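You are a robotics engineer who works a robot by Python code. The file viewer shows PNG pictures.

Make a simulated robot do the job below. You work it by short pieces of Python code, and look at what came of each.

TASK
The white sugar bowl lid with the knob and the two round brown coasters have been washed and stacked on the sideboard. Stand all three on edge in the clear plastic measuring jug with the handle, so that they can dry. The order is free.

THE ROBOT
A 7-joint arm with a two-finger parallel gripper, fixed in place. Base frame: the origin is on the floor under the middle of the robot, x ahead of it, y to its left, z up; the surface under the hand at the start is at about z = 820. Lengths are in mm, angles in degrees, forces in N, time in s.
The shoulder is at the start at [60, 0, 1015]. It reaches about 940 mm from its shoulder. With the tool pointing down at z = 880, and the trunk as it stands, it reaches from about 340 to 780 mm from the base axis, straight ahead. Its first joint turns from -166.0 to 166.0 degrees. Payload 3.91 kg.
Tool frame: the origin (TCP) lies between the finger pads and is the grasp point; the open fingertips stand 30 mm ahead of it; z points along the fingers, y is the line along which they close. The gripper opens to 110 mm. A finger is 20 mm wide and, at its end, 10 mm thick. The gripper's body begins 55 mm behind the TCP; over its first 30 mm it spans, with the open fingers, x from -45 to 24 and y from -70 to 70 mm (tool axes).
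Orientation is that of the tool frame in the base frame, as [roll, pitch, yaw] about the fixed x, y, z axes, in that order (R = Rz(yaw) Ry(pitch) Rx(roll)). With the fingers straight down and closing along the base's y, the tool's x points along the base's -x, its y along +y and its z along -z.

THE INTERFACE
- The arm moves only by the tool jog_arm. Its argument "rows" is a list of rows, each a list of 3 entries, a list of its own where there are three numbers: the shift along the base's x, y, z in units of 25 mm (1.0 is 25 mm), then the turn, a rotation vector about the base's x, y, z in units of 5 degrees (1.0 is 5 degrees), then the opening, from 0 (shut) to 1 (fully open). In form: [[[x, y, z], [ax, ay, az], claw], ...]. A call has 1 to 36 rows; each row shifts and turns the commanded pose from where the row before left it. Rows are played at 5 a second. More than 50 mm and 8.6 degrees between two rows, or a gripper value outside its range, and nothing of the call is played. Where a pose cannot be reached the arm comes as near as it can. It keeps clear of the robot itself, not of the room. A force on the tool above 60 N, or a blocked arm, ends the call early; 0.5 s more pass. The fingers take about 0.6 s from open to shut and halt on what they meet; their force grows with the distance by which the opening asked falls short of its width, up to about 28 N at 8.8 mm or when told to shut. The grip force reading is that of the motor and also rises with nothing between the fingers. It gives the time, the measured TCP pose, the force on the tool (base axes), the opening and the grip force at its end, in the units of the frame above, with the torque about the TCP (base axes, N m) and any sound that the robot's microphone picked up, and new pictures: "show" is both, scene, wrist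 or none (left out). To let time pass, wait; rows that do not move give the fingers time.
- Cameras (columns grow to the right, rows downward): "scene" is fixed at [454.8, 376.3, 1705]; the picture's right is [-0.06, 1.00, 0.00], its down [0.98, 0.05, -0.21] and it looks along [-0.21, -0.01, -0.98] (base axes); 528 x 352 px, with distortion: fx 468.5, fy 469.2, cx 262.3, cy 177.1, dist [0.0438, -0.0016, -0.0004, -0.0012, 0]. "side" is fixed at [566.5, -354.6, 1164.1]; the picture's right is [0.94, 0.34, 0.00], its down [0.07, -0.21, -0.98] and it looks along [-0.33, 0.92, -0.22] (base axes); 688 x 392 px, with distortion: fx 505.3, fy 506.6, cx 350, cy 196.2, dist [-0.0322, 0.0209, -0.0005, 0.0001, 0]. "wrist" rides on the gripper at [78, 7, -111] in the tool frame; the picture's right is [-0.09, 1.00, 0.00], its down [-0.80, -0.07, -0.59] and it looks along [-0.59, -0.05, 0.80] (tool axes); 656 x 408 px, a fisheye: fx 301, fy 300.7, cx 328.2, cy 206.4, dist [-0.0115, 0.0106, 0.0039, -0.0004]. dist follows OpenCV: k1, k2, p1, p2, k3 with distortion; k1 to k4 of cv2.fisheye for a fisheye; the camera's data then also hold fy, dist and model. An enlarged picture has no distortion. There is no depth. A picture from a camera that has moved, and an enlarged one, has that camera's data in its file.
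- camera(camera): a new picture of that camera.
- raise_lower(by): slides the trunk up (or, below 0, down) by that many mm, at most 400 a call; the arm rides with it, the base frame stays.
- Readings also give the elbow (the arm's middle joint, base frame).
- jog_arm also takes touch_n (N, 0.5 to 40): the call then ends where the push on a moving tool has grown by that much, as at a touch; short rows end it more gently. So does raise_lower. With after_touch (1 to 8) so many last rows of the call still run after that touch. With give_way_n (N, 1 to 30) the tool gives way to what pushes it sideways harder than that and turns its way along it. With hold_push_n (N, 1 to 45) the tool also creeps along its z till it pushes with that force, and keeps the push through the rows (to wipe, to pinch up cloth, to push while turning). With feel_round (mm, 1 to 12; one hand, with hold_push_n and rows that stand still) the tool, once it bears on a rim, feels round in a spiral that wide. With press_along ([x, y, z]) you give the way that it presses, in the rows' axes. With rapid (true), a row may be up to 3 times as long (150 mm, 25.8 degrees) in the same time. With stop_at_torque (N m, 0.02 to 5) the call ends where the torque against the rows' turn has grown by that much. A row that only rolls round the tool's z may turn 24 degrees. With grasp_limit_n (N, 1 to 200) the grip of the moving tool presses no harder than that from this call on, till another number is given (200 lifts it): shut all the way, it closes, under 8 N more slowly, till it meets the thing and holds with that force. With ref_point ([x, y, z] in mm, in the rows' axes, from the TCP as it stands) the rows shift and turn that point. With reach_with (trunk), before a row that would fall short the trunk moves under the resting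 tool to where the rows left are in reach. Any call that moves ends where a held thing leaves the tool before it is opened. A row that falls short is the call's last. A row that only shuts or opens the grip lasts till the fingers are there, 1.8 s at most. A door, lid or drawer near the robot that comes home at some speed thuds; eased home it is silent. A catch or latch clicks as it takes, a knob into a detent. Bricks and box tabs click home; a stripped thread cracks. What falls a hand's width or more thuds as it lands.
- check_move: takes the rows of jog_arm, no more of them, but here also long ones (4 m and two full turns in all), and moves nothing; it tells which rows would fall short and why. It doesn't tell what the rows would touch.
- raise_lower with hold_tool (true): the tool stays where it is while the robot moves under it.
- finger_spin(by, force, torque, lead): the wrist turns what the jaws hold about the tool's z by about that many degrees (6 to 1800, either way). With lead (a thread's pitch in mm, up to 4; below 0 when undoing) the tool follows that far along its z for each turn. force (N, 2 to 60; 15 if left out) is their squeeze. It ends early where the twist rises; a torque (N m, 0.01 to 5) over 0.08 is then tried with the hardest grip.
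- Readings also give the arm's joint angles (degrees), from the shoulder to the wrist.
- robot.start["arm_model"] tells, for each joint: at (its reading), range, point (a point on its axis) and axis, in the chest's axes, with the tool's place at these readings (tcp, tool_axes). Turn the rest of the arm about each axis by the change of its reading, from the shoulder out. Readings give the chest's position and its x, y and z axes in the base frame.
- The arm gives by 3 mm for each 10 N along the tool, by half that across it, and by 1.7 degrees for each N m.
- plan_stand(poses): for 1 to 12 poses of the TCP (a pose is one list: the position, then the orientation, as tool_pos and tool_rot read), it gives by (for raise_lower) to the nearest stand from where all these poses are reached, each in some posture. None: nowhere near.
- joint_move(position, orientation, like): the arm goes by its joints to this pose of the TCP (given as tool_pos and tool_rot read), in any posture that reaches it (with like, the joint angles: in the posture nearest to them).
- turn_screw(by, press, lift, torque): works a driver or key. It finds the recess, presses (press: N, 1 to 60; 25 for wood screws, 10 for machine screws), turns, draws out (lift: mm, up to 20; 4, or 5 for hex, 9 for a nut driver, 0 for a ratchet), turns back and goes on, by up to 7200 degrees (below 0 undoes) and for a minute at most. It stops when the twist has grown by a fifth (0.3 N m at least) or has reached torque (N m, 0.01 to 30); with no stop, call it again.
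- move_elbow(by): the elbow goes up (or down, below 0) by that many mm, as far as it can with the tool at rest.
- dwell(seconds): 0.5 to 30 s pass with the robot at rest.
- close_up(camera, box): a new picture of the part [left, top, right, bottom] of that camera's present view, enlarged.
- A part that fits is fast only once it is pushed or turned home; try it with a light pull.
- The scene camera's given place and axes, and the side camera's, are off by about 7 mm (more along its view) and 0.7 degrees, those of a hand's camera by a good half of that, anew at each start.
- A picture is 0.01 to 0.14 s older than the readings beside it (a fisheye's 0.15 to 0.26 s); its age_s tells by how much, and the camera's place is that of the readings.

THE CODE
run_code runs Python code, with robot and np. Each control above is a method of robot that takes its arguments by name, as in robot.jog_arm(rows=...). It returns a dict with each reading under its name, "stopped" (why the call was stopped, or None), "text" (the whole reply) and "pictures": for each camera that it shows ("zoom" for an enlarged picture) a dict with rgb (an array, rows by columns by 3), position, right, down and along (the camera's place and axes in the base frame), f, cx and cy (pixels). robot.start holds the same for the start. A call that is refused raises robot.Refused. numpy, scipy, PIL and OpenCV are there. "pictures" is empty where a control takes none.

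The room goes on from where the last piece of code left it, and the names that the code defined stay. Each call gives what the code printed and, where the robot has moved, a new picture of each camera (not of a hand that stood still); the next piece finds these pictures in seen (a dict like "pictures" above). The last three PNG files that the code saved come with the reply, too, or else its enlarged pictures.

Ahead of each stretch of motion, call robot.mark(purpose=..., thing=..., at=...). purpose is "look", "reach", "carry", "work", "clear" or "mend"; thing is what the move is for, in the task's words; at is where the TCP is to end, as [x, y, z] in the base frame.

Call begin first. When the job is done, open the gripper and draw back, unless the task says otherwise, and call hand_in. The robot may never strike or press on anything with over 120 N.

Request:
begin()

```text
The code runs in /workdir/runs/start0.
time_s: 0.0
tool_pos: [499.7, 179.6, 1116.8]
tool_rot: [-180.0, 0.0, -180.0]
wrist_force: [0.0, -0.7, 0.0]
moment: [0.03, 0.01, -0.02]
grip_width: 109.9
finger_force: 0.1
joint angles: [-18.2, 13.7, 4.8, 91.3, -1.2, 75.0, 23.2]
elbow: [178.1, 42.3, 1376.2]
trunk travel left (down, up): [-460.0, 150.0]
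chest position: [0.0, -0.2, 1014.7]
chest axes: [[1.0, 0.0, 0.0], [0.0, 1.0, -0.0001], [0.0, 0.0001, 1.0]]
at 0 s; pictures: scene, wrist, side
```

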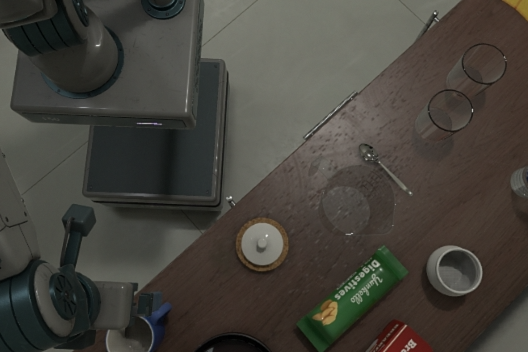

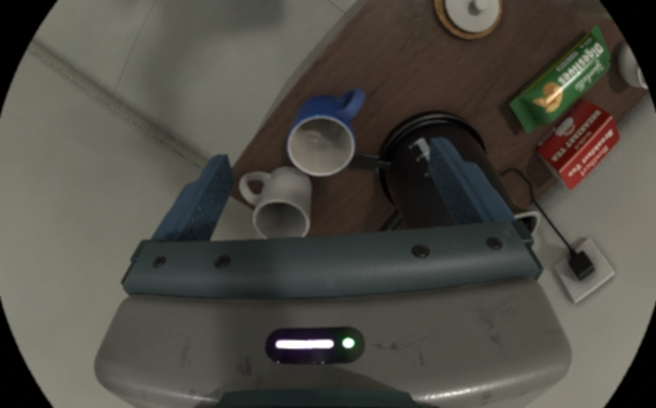

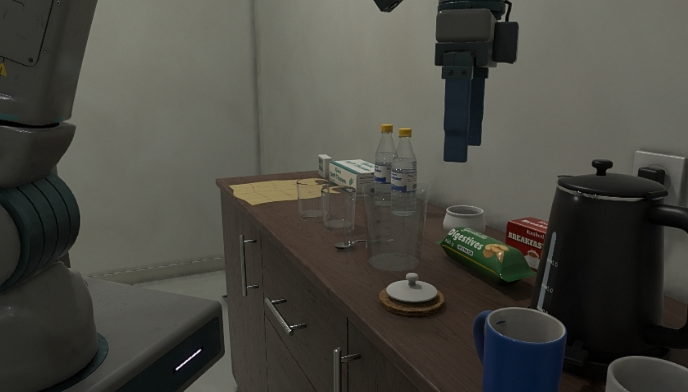

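```python
from PIL import Image
import cv2
print(robot.start.keys())
print(robot.start['arm_model'])
Z={}
def cu(cam,box,name):
    r=robot.close_up(camera=cam,box=box)
    p=r['pictures']['zoom']; Z[name]=p
    Image.fromarray(p['rgb']).save(name+'.png')
    print(name,p['rgb'].shape,{k:v for k,v in p.items() if k!='rgb'})
    return p
cu('scene',[222,205,302,285],'s_stack')
cu('side',[365,255,465,330],'d_stack')
cu('scene',[300,140,420,260],'s_jug')
```

```text
dict_keys(['stopped', 'text', 'time_s', 'tool_pos', 'tool_rot', 'wrist_force', 'moment', 'grip_width', 'finger_force', 'joint angles', 'elbow', 'trunk travel left (down, up)', 'chest position', 'chest axes', 'pictures', 'arm_model'])
{'at': [-18.24, 13.71, 4.79, 91.34, -1.18, 75.0, 23.2], 'range': [[-164.0, 164.0], [-84.0, 118.0], [-147.0, 147.0], [2.0, 147.0], [-164.0, 164.0], [-115.0, 115.0], [-172.0, 172.0]], 'point': [[60.0, -0.1, -159.9], [60.0, -0.1, 0.1], [85.6, 8.3, 110.8], [179.2, 42.5, 360.3], [288.0, 88.2, 367.9], [499.3, 178.8, 306.3], [499.3, 178.8, 236.3]], 'axis': [[0.0, 0.0001, -1.0], [-0.313, 0.9497, 0.0001], [0.225, 0.074, 0.9715], [-0.389, 0.921, 0.0199], [0.8879, 0.3805, -0.2587], [-0.3939, 0.9191, 0.0], [0.0001, 0.0001, -1.0]], 'slides': [False, False, False, False, False, False, False], 'tcp': [499.3, 178.8, 101.3], 'tool_axes': [[-1.0, 0.0, -0.0001], [0.0, 1.0, 0.0001], [0.0001, 0.0001, -1.0]]}
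s_stack (354, 528, 3) {'position': array([ 454.8,  376.3, 1705. ]), 'right': array([-0.055 ,  0.9985,  0.    ]), 'down': array([ 0.9762,  0.0538, -0.21  ]), 'along': array([-0.2097, -0.0115, -0.9777]), 'f': 2081.2, 'cx': 265.4, 'cy': -123.6, 'age_s': 0.064}
d_stack (389, 688, 3) {'position': array([ 566.5, -354.6, 1164.1]), 'right': array([0.9421, 0.3352, 0.    ]), 'down': array([ 0.074 , -0.208 , -0.9753]), 'along': array([-0.327 ,  0.9189, -0.2208]), 'f': 2606.3, 'cx': 7.5, 'cy': -302.7, 'age_s': 0.077}
s_jug (354, 528, 3) {'position': array([ 454.8,  376.3, 1705. ]), 'right': array([-0.055 ,  0.9985,  0.    ]), 'down': array([ 0.9762,  0.0538, -0.21  ]), 'along': array([-0.2097, -0.0115, -0.9777]), 'f': 1386.1, 'cx': -24.2, 'cy': 109.4, 'age_s': 0.064}
at 0 s; pictures: s_stack.png, d_stack.png, s_jug.png
```

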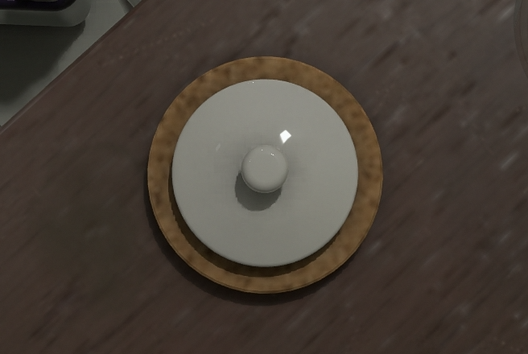

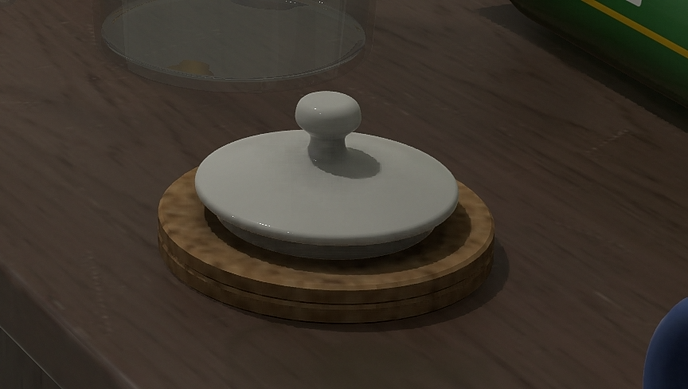

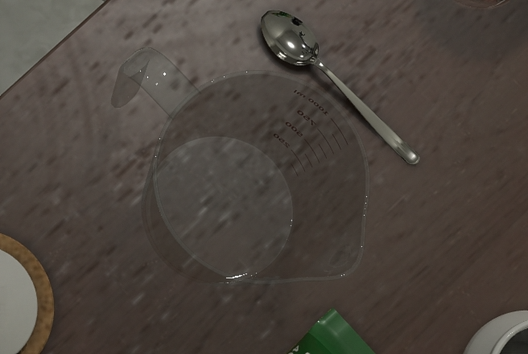

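```python
cu('side',[320,165,460,285],'d_jug')
cu('side',[300,200,620,392],'d_area')
cu('scene',[120,130,420,352],'s_area')
```

```text
d_jug (389, 688, 3) {'position': array([ 566.5, -354.6, 1164.1]), 'right': array([0.9421, 0.3352, 0.    ]), 'down': array([ 0.074 , -0.208 , -0.9753]), 'along': array([-0.327 ,  0.9189, -0.2208]), 'f': 1636.9, 'cx': 214.0, 'cy': 100.8, 'age_s': 0.077}
d_area (389, 688, 3) {'position': array([ 566.5, -354.6, 1164.1]), 'right': array([0.9421, 0.3352, 0.    ]), 'down': array([ 0.074 , -0.208 , -0.9753]), 'along': array([-0.327 ,  0.9189, -0.2208]), 'f': 1014.0, 'cx': 120.6, 'cy': -7.7, 'age_s': 0.077}
s_area (354, 528, 3) {'position': array([ 454.8,  376.3, 1705. ]), 'right': array([-0.055 ,  0.9985,  0.    ]), 'down': array([ 0.9762,  0.0538, -0.21  ]), 'along': array([-0.2097, -0.0115, -0.9777]), 'f': 751.8, 'cx': 251.4, 'cy': 75.3, 'age_s': 0.064}
at 0 s; pictures: d_jug.png, d_area.png, s_area.png
```

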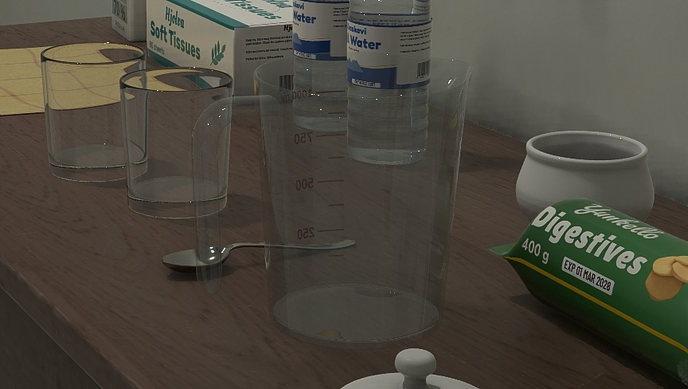

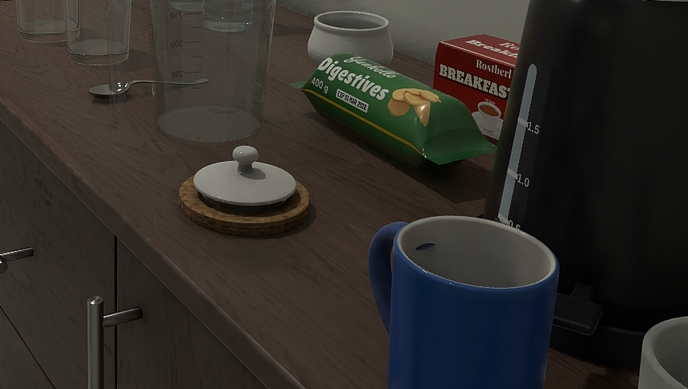

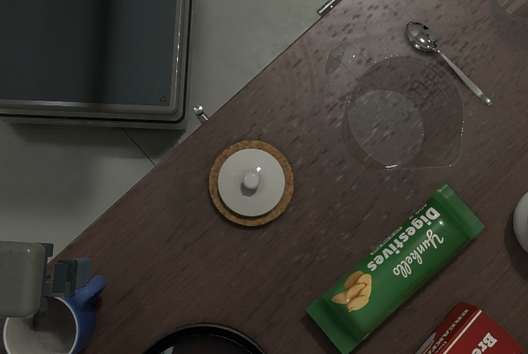

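```python
def ray(p,u,v):
    d=np.array(p['along'])+np.array(p['right'])*(u-p['cx'])/p['f']+np.array(p['down'])*(v-p['cy'])/p.get('fy',p['f'])
    return np.array(p['position'],float),d/np.linalg.norm(d)
def onz(p,u,v,z):
    o,d=ray(p,u,v); return o+d*(z-o[2])/d[2]
def tri(*rs):
    A=np.zeros((3,3));b=np.zeros(3)
    for o,d in rs:
        M=np.eye(3)-np.outer(d,d);A+=M;b+=M@o
    x=np.linalg.solve(A,b)
    return x,[np.linalg.norm(np.cross(x-o,d)) for o,d in rs]
def proj(p,X):
    X=np.atleast_2d(X)-np.array(p['position'])
    z=X@np.array(p['along'])
    return np.stack([p['cx']+p['f']*(X@np.array(p['right']))/z,p['cy']+p.get('fy',p['f'])*(X@np.array(p['down']))/z],1)
np.set_printoptions(precision=1,suppress=True)
print('knob',tri(ray(Z['s_stack'],264.5,168.5),ray(Z['d_stack'],328,113)))
print('lid',tri(ray(Z['s_stack'],265.5,173),ray(Z['d_stack'],326.5,187)))
print('coaster top',tri(ray(Z['s_stack'],265.5,175),ray(Z['d_stack'],326.5,217)))
print('jug bottom',tri(ray(Z['s_jug'],223,206),ray(Z['d_jug'],356,313)))
print('spoon end',tri(ray(Z['s_jug'],416,162),ray(Z['d_jug'],355,242)))
print('spoon tip',tri(ray(Z['s_jug'],267,12),ray(Z['d_jug'],163,262)))
for k in ['s_stack','d_stack','s_jug','d_jug']:
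    im=Z[k]['rgb'].astype(float)
    im=np.clip((im-im.min())/(np.percentile(im,98)-im.min())*255,0,255).astype(np.uint8)
    if 'jug' in k: Image.fromarray(im).resize((im.shape[1]*2,im.shape[0]*2),Image.LANCZOS).save(k+'_e.png')
```

```text
knob (array([402. , 374.1, 868.2]), [np.float64(7.662049131746433), np.float64(7.662049131746365)])
lid (array([402.1, 374.5, 844.1]), [np.float64(7.681507987959022), np.float64(7.681507987959041)])
coaster top (array([402.3, 374.5, 834.4]), [np.float64(7.74463224284086), np.float64(7.744632242840709)])
jug bottom (array([330.9, 528. , 831.7]), [np.float64(9.515111535199116), np.float64(9.515111535199066)])
spoon end (array([297.3, 649.5, 835.4]), [np.float64(10.331773491218213), np.float64(10.331773491218158)])
spoon tip (array([202.2, 552.5, 841.3]), [np.float64(7.38087192619016), np.float64(7.380871926190155)])
at 0 s; pictures: s_jug_e.png, d_jug_e.png
```

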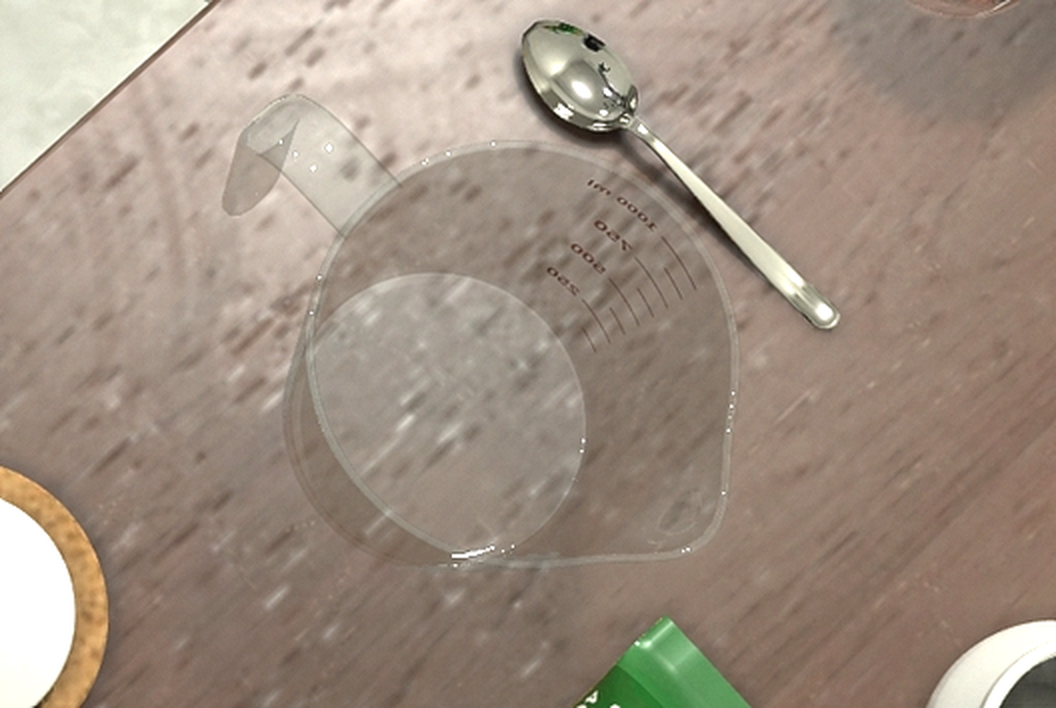

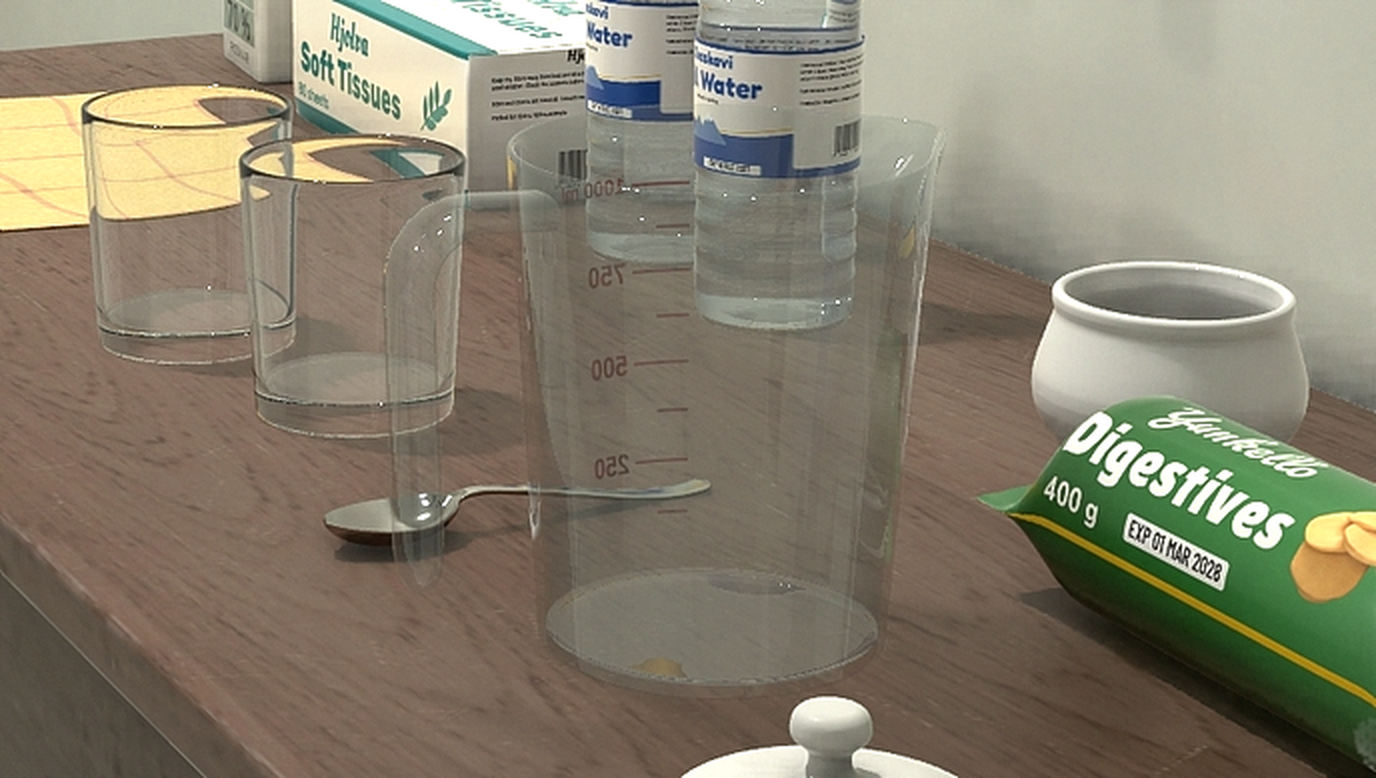

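```python
cu('side',[400,0,540,175],'d_fing0')
cu('wrist',[400,0,540,88],'w_stack0')
cu('scene',[80,260,200,352],'s_fing0')
print({k:v for k,v in robot.start['pictures']['wrist'].items() if k!='rgb'})
```

```text
d_fing0 (389, 688, 3) {'position': array([ 566.5, -354.6, 1164.1]), 'right': array([0.9, 0.3, 0. ]), 'down': array([ 0.1, -0.2, -1. ]), 'along': array([-0.3,  0.9, -0.2]), 'f': 1116.2, 'cx': 77.3, 'cy': 435.2, 'age_s': 0.077}
w_stack0 (656, 656, 3) {'position': array([ 421. ,  187. , 1227.8]), 'right': array([0.1, 1. , 0. ]), 'down': array([ 0.8, -0.1,  0.6]), 'along': array([ 0.6, -0.1, -0.8]), 'f': 807.6, 'cx': -208.0, 'cy': 920.9, 'age_s': 0.233}
s_fing0 (354, 528, 3) {'position': array([ 454.8,  376.3, 1705. ]), 'right': array([-0.1,  1. ,  0. ]), 'down': array([ 1. ,  0.1, -0.2]), 'along': array([-0.2, -0. , -1. ]), 'f': 1816.7, 'cx': 734.0, 'cy': -318.6, 'age_s': 0.064}
{'position': array([ 421. ,  187. , 1227.8]), 'right': array([0.1, 1. , 0. ]), 'down': array([ 0.8, -0.1,  0.6]), 'along': array([ 0.6, -0.1, -0.8]), 'f': 301.0, 'cx': 328.2, 'cy': 206.4, 'fy': 300.7, 'dist': array([-0.,  0.,  0., -0.]), 'model': 'fisheye', 'age_s': 0.233}
at 0 s; pictures: d_fing0.png, w_stack0.png, s_fing0.png
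```

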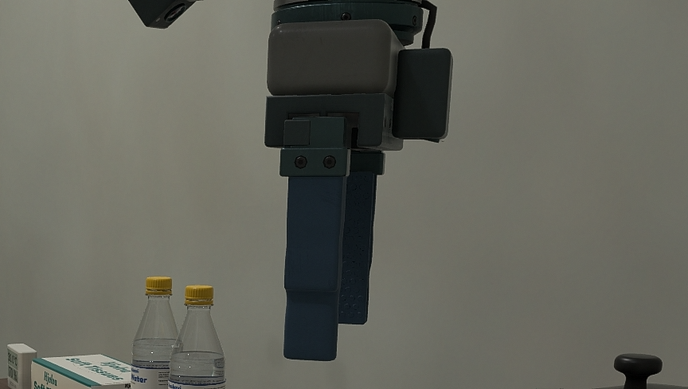

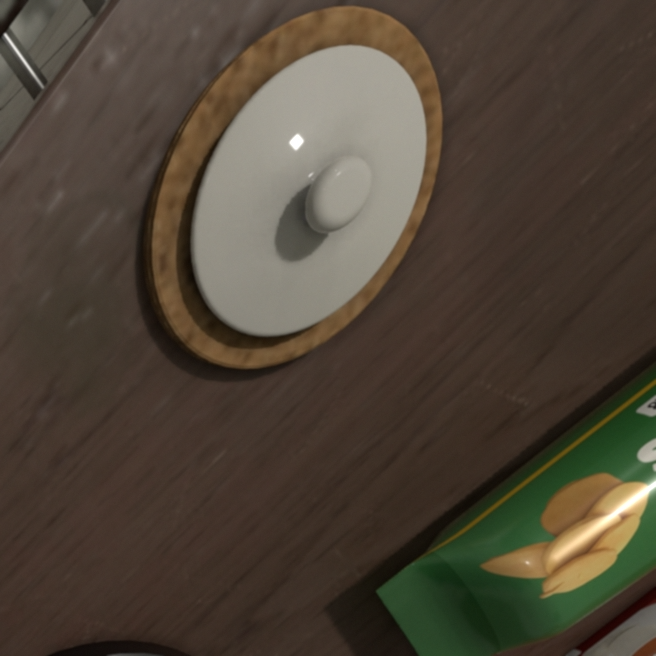

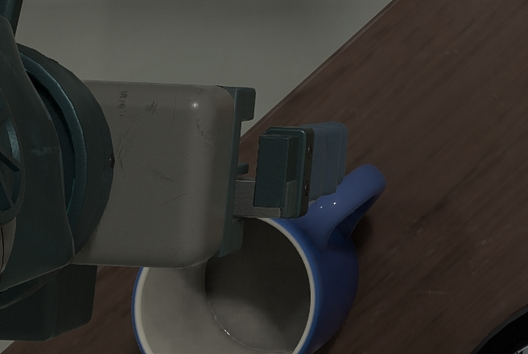

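```python
np.set_printoptions(precision=3,suppress=True)
def cu(cam,box,name,quiet=True):
    r=robot.close_up(camera=cam,box=box)
    p=r['pictures']['zoom']; p['cam']=cam; Z[name]=p
    Image.fromarray(p['rgb']).save(name+'.png')
    return p
for k in Z: Z[k]['cam']={'s':'scene','d':'side','w':'wrist'}[k[0]]
def show(name,pts=None,scale=2,curves=None,gain=True,out=None,crop=None):
    im=Z[name]['rgb'].astype(float)
    if gain: im=np.clip((im/np.percentile(im,99))**0.8*255,0,255)
    im=cv2.resize(im.astype(np.uint8),None,fx=scale,fy=scale,interpolation=cv2.INTER_CUBIC)
    if pts is not None:
        for u,v in pts: cv2.circle(im,(int(round((u+.5)*scale-.5)),int(round((v+.5)*scale-.5))),2,(255,0,0),-1)
    if curves is not None:
        for c in curves:
            for u,v in c:
                if abs(u)<1e4 and abs(v)<1e4: cv2.circle(im,(int(round((u+.5)*scale-.5)),int(round((v+.5)*scale-.5))),1,(0,255,0),-1)
    if crop is not None: im=im[crop[1]*scale:crop[3]*scale,crop[0]*scale:crop[2]*scale]
    Image.fromarray(im).save((out or name)+'.png')
from scipy.spatial.transform import Rotation as Rot
def Rof(r): return Rot.from_euler('xyz',r['tool_rot'],degrees=True).as_matrix()
def tips(r):
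    R=Rof(r);P=np.array(r['tool_pos']);w=r['grip_width']/2
    return np.array([P+R@np.array([x,s*(w+t),30]) for s in(-1,1) for t in (0,10) for x in(-10,10)])
T0=tips(robot.start)
cu('wrist',[140,135,260,255],'w_fl'); show('w_fl',proj(Z['w_fl'],T0),1)
cu('wrist',[410,120,530,240],'w_fr'); show('w_fr',proj(Z['w_fr'],T0),1)
cu('side',[410,105,520,170],'d_f'); show('d_f',proj(Z['d_f'],T0),1)
print(T0)
for k in ['w_fl','w_fr','d_f','s_fing0']: print(k,proj(Z[k],T0))
```

```text
[[ 509.7   124.65 1086.8 ]
 [ 489.7   124.65 1086.8 ]
 [ 509.7   114.65 1086.8 ]
 [ 489.7   114.65 1086.8 ]
 [ 509.7   234.55 1086.8 ]
 [ 489.7   234.55 1086.8 ]
 [ 509.7   244.55 1086.8 ]
 [ 489.7   244.55 1086.8 ]]
w_fl [[ 538.659  323.792]
 [ 493.078  188.2  ]
 [ 464.475  329.421]
 [ 413.473  194.692]
 [1384.618  259.609]
 [1403.432  113.961]
 [1464.498  253.549]
 [1489.639  106.931]]
w_fr [[-724.546  401.272]
 [-767.253  274.229]
 [-794.053  406.545]
 [-841.839  280.311]
 [  68.071  341.136]
 [  85.699  204.671]
 [ 142.915  335.457]
 [ 166.469  198.085]]
d_f [[334.181 363.883]
 [207.313 357.085]
 [325.893 373.76 ]
 [196.676 366.694]
 [407.882 276.063]
 [302.143 271.426]
 [413.328 269.574]
 [309.168 265.08 ]]
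s_fing0 [[-41.387 199.388]
 [-32.637 136.651]
 [-71.678 197.648]
 [-62.717 134.935]
 [292.28  218.556]
 [298.712 155.552]
 [322.712 220.304]
 [328.931 157.276]]
at 0 s; pictures: w_fl.png, w_fr.png, d_f.png
```

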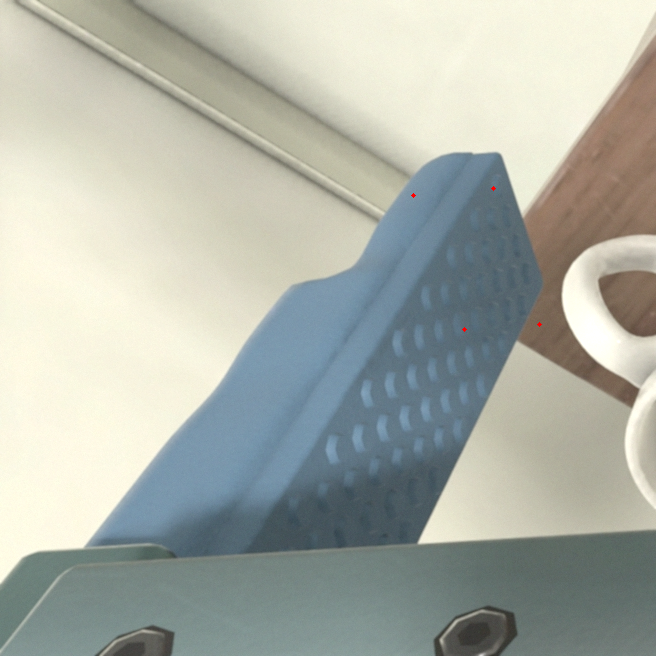

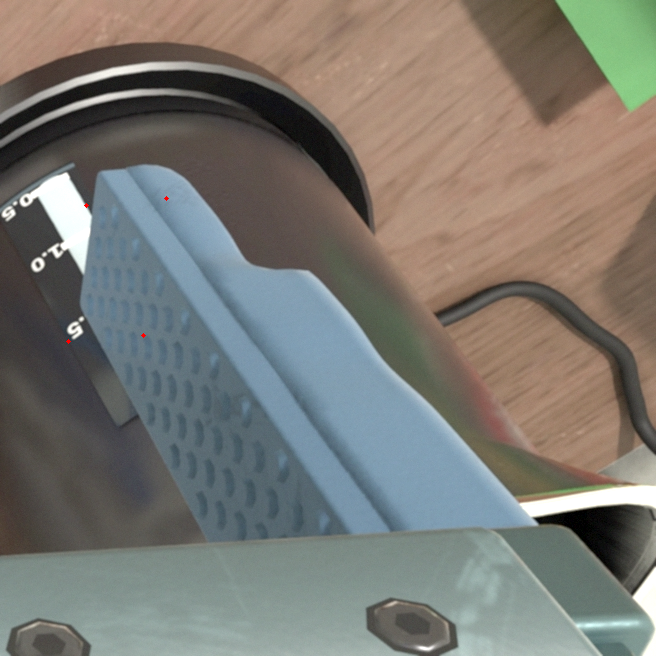

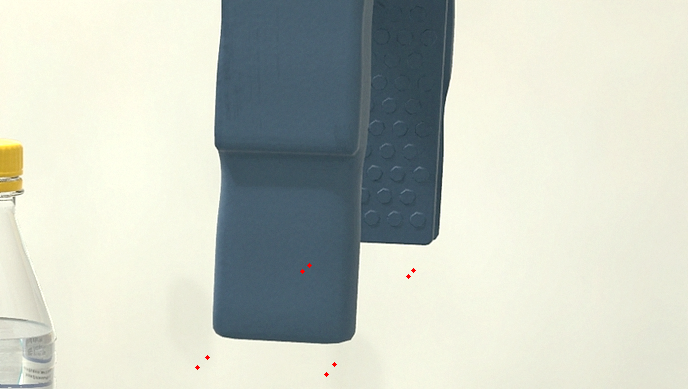

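```python
from scipy import ndimage as ndi
def masks(name,seed):
    im=cv2.GaussianBlur(Z[name]['rgb'].astype(np.float32),(0,0),0.8)
    r,g,b=im[...,0],im[...,1],im[...,2]
    s=(g-b)/(r+g+b+1)
    return s,b
o=[]
for n in ['s_stack','d_stack','w_stack0']:
    s,b=masks(n,None)
    print(n,np.percentile(s,[10,50,80,90,95,99]),np.percentile(b,[10,50,80,90,95,99]))
    a=np.hstack([np.clip(s*1000,0,255),np.clip(b*2,0,255)]).astype(np.uint8)
    o.append(cv2.resize(a,(1100,int(a.shape[0]*1100/a.shape[1]))))
Image.fromarray(np.vstack(o)).save('m.png')
cu('side',[350,170,440,215],'d_jtop'); show('d_jtop')
cu('side',[350,235,440,280],'d_jbot'); show('d_jbot')
Image.fromarray(np.vstack(o)).save('m2.png')
```

```text
s_stack [0.024 0.041 0.052 0.069 0.12  0.14 ] [ 37.476  45.742  58.354 114.963 125.706 133.145]
d_stack [0.032 0.053 0.077 0.138 0.181 0.331] [ 17.662  40.164  49.491  60.106 115.985 129.635]
w_stack0 [0.028 0.055 0.075 0.141 0.194 0.278] [ 32.574  44.308  64.302 126.149 141.588 151.052]
at 0 s; pictures: d_jtop.png, d_jbot.png, m2.png
```

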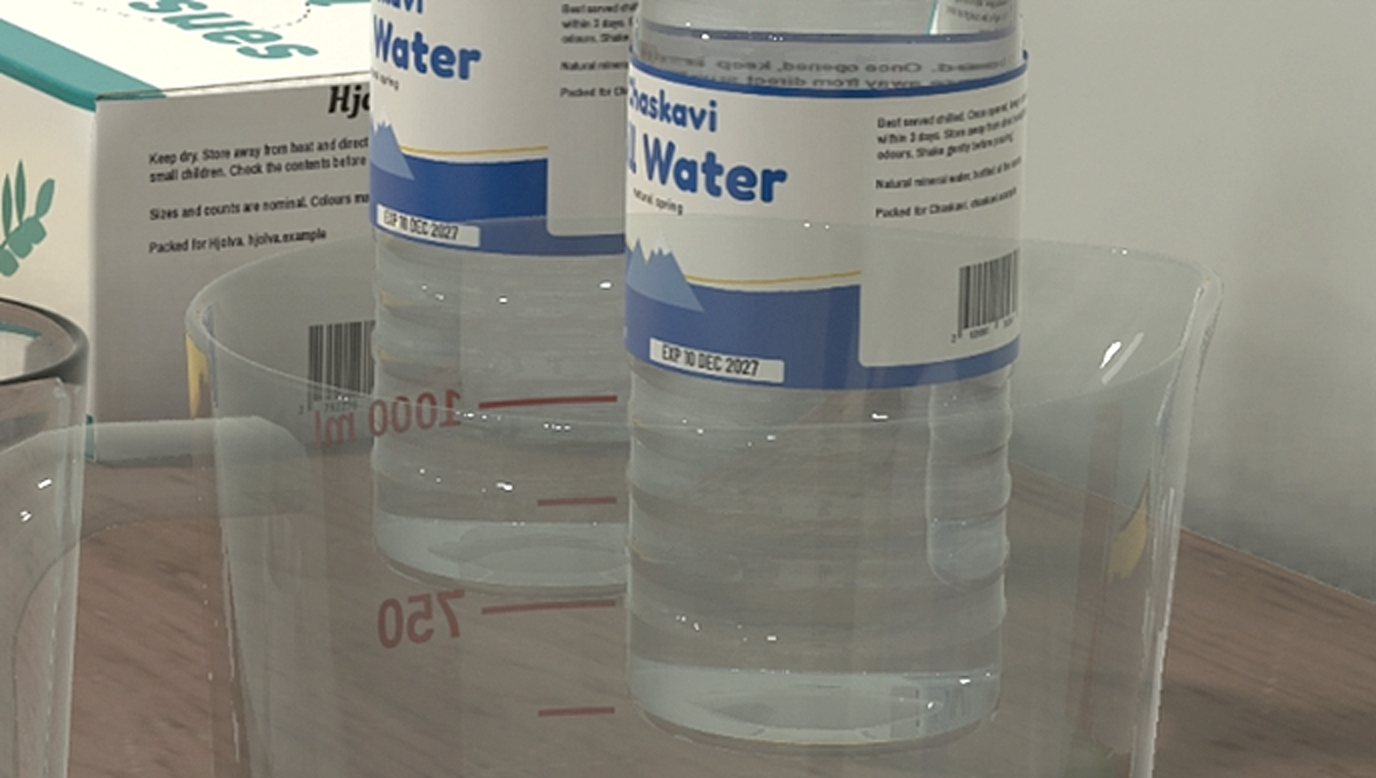

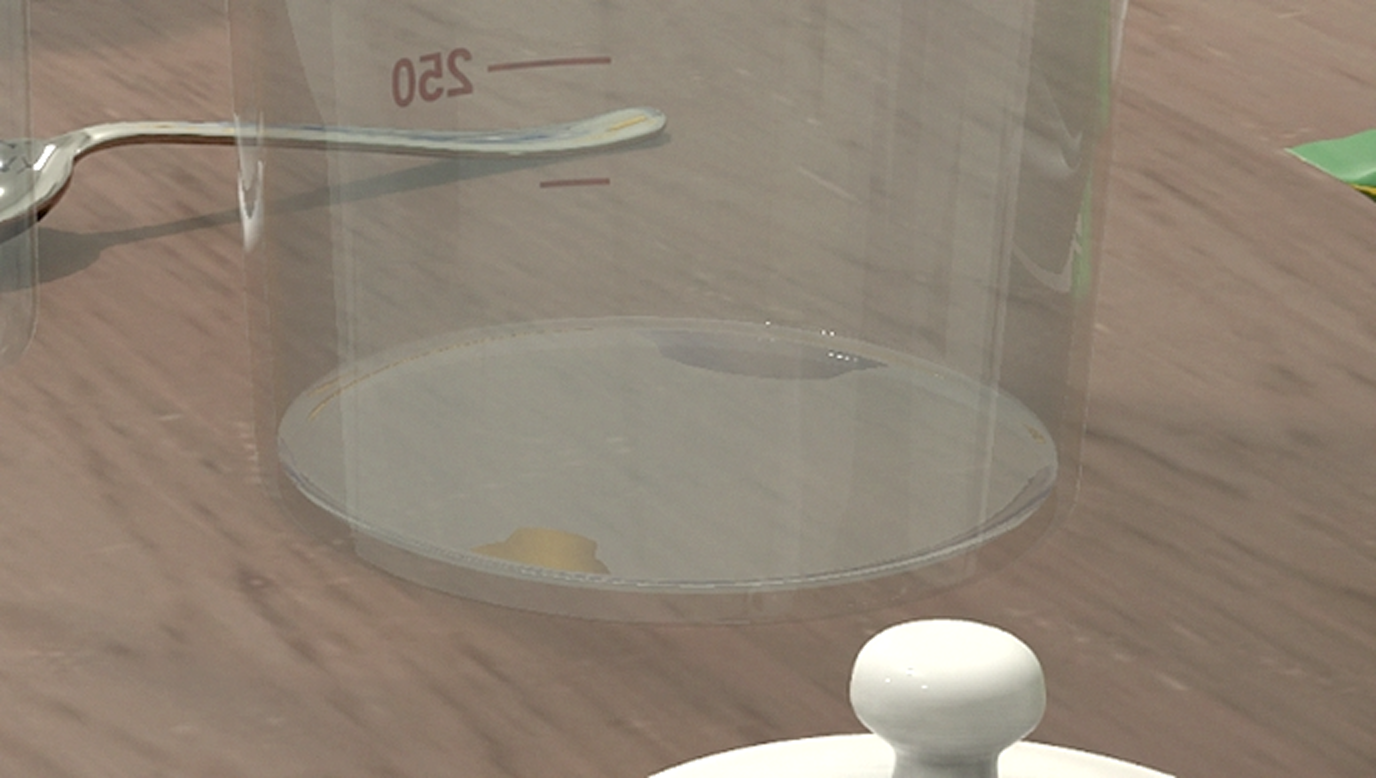

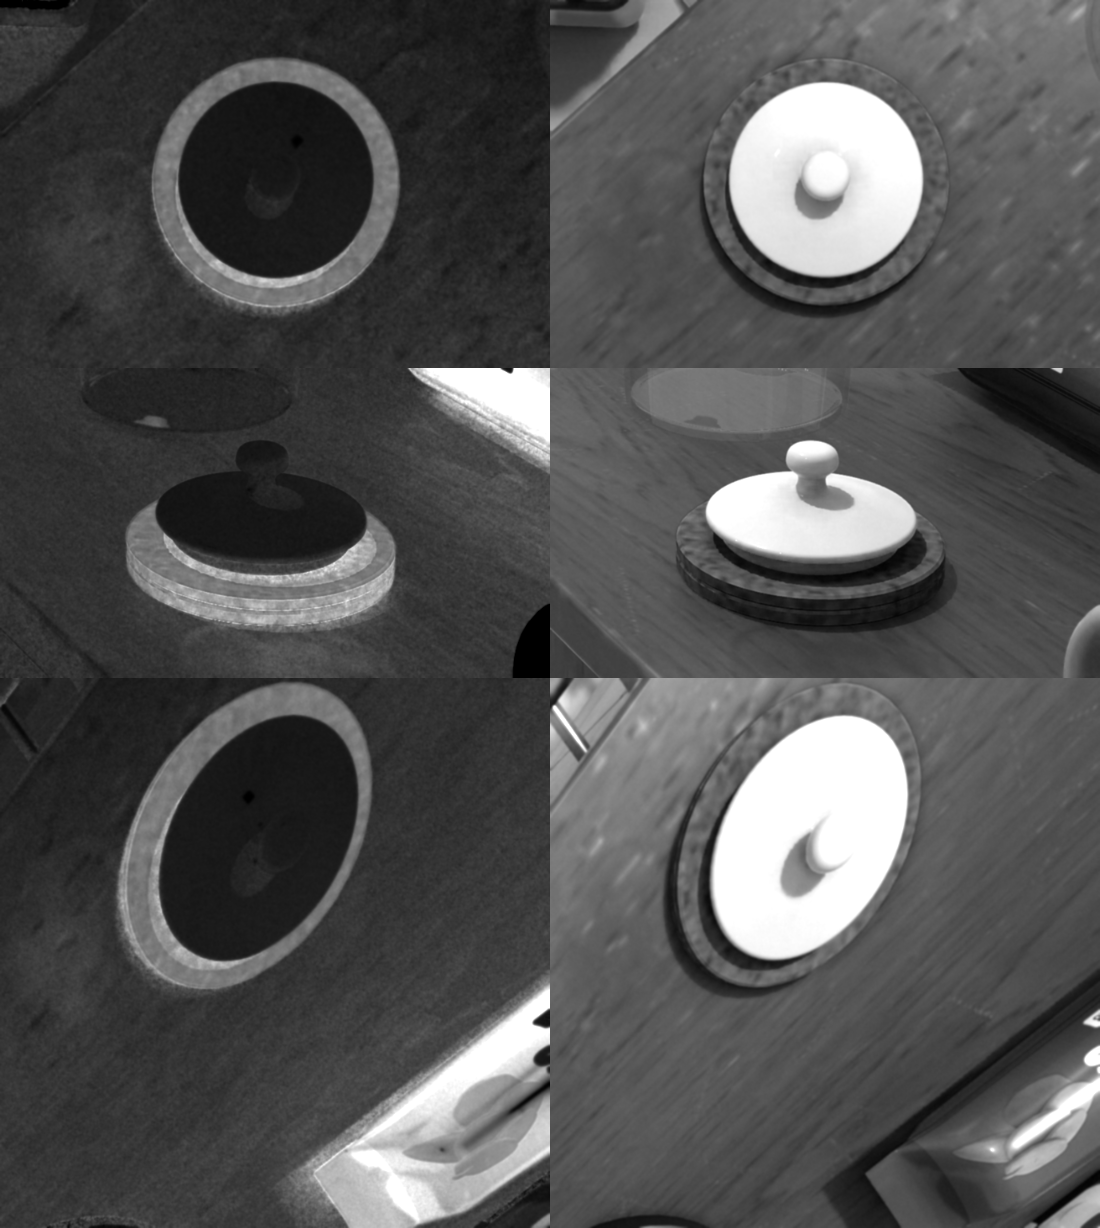

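```python
cu('scene',[170,150,320,250],'s_edge'); show('s_edge')
cu('side',[290,280,470,392],'d_edge'); show('d_edge')
cu('wrist',[225,0,425,200],'w_edge0'); show('w_edge0',scale=1)
```

```text
at 0 s; pictures: s_edge.png, d_edge.png, w_edge0.png
```

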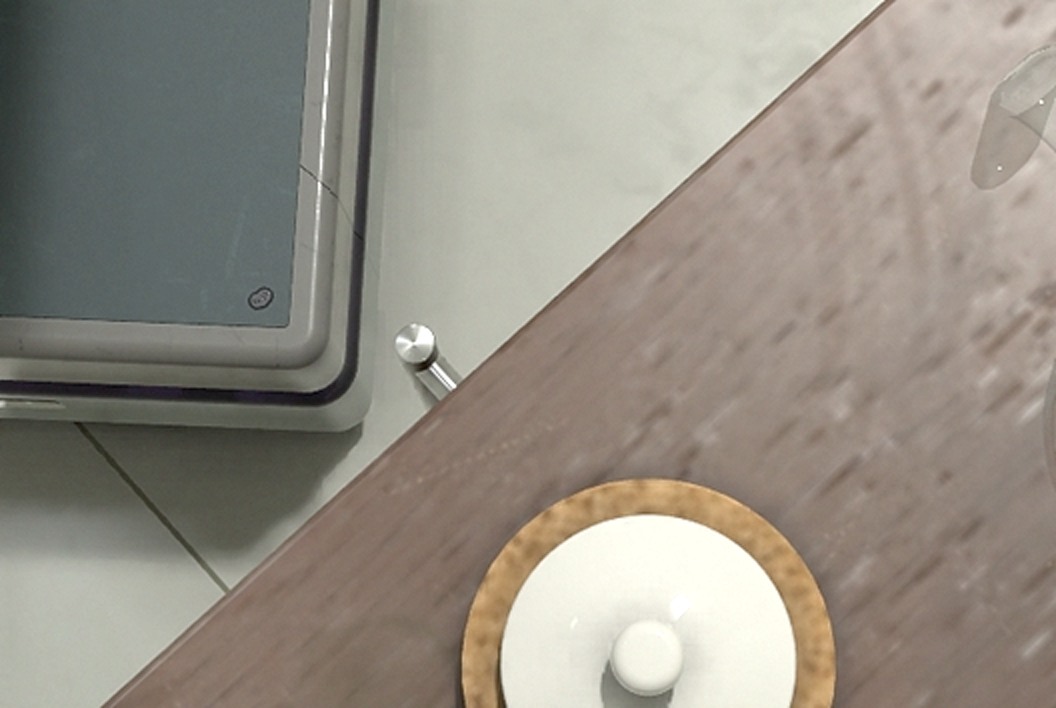

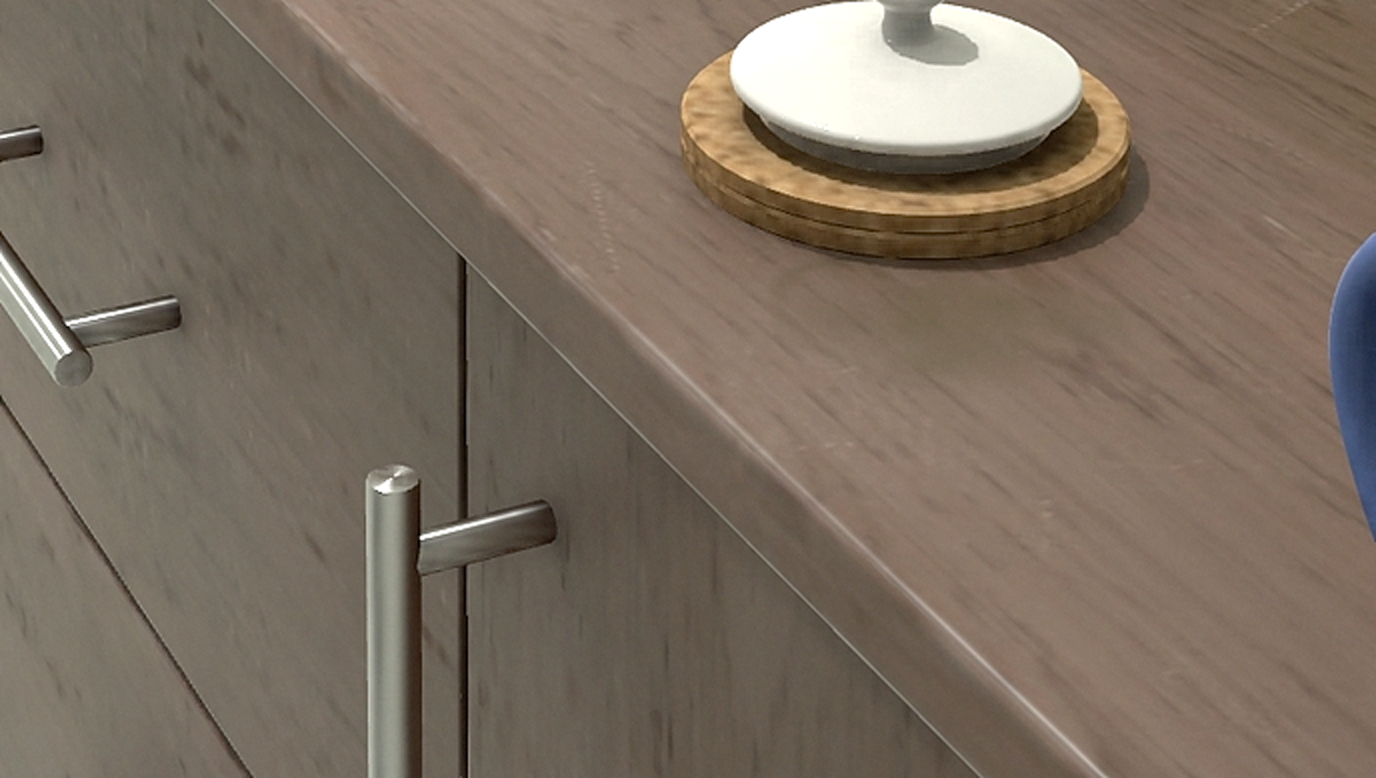

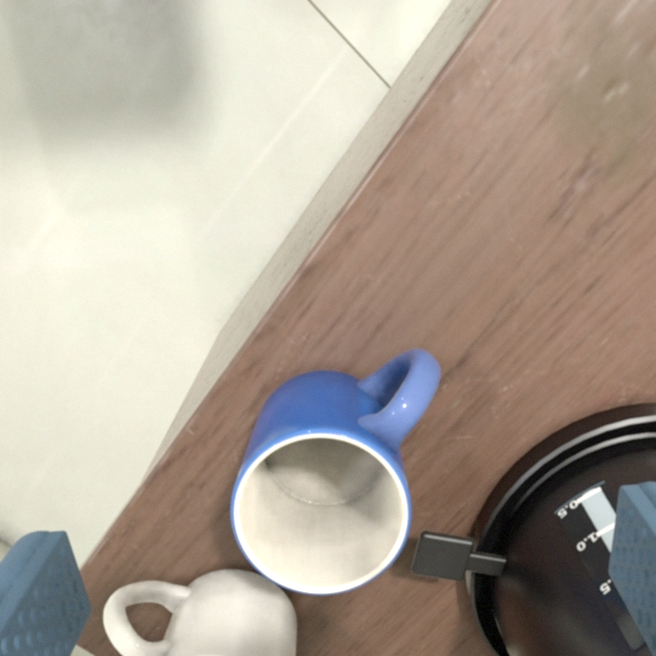

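```python
cu('scene',[280,235,455,352],'s_bis'); show('s_bis')
cu('side',[430,205,570,290],'d_bis'); show('d_bis')
cu('wrist',[500,20,625,150],'w_bis0'); show('w_bis0',scale=2)
```

```text
at 0 s; pictures: s_bis.png, d_bis.png, w_bis0.png
```

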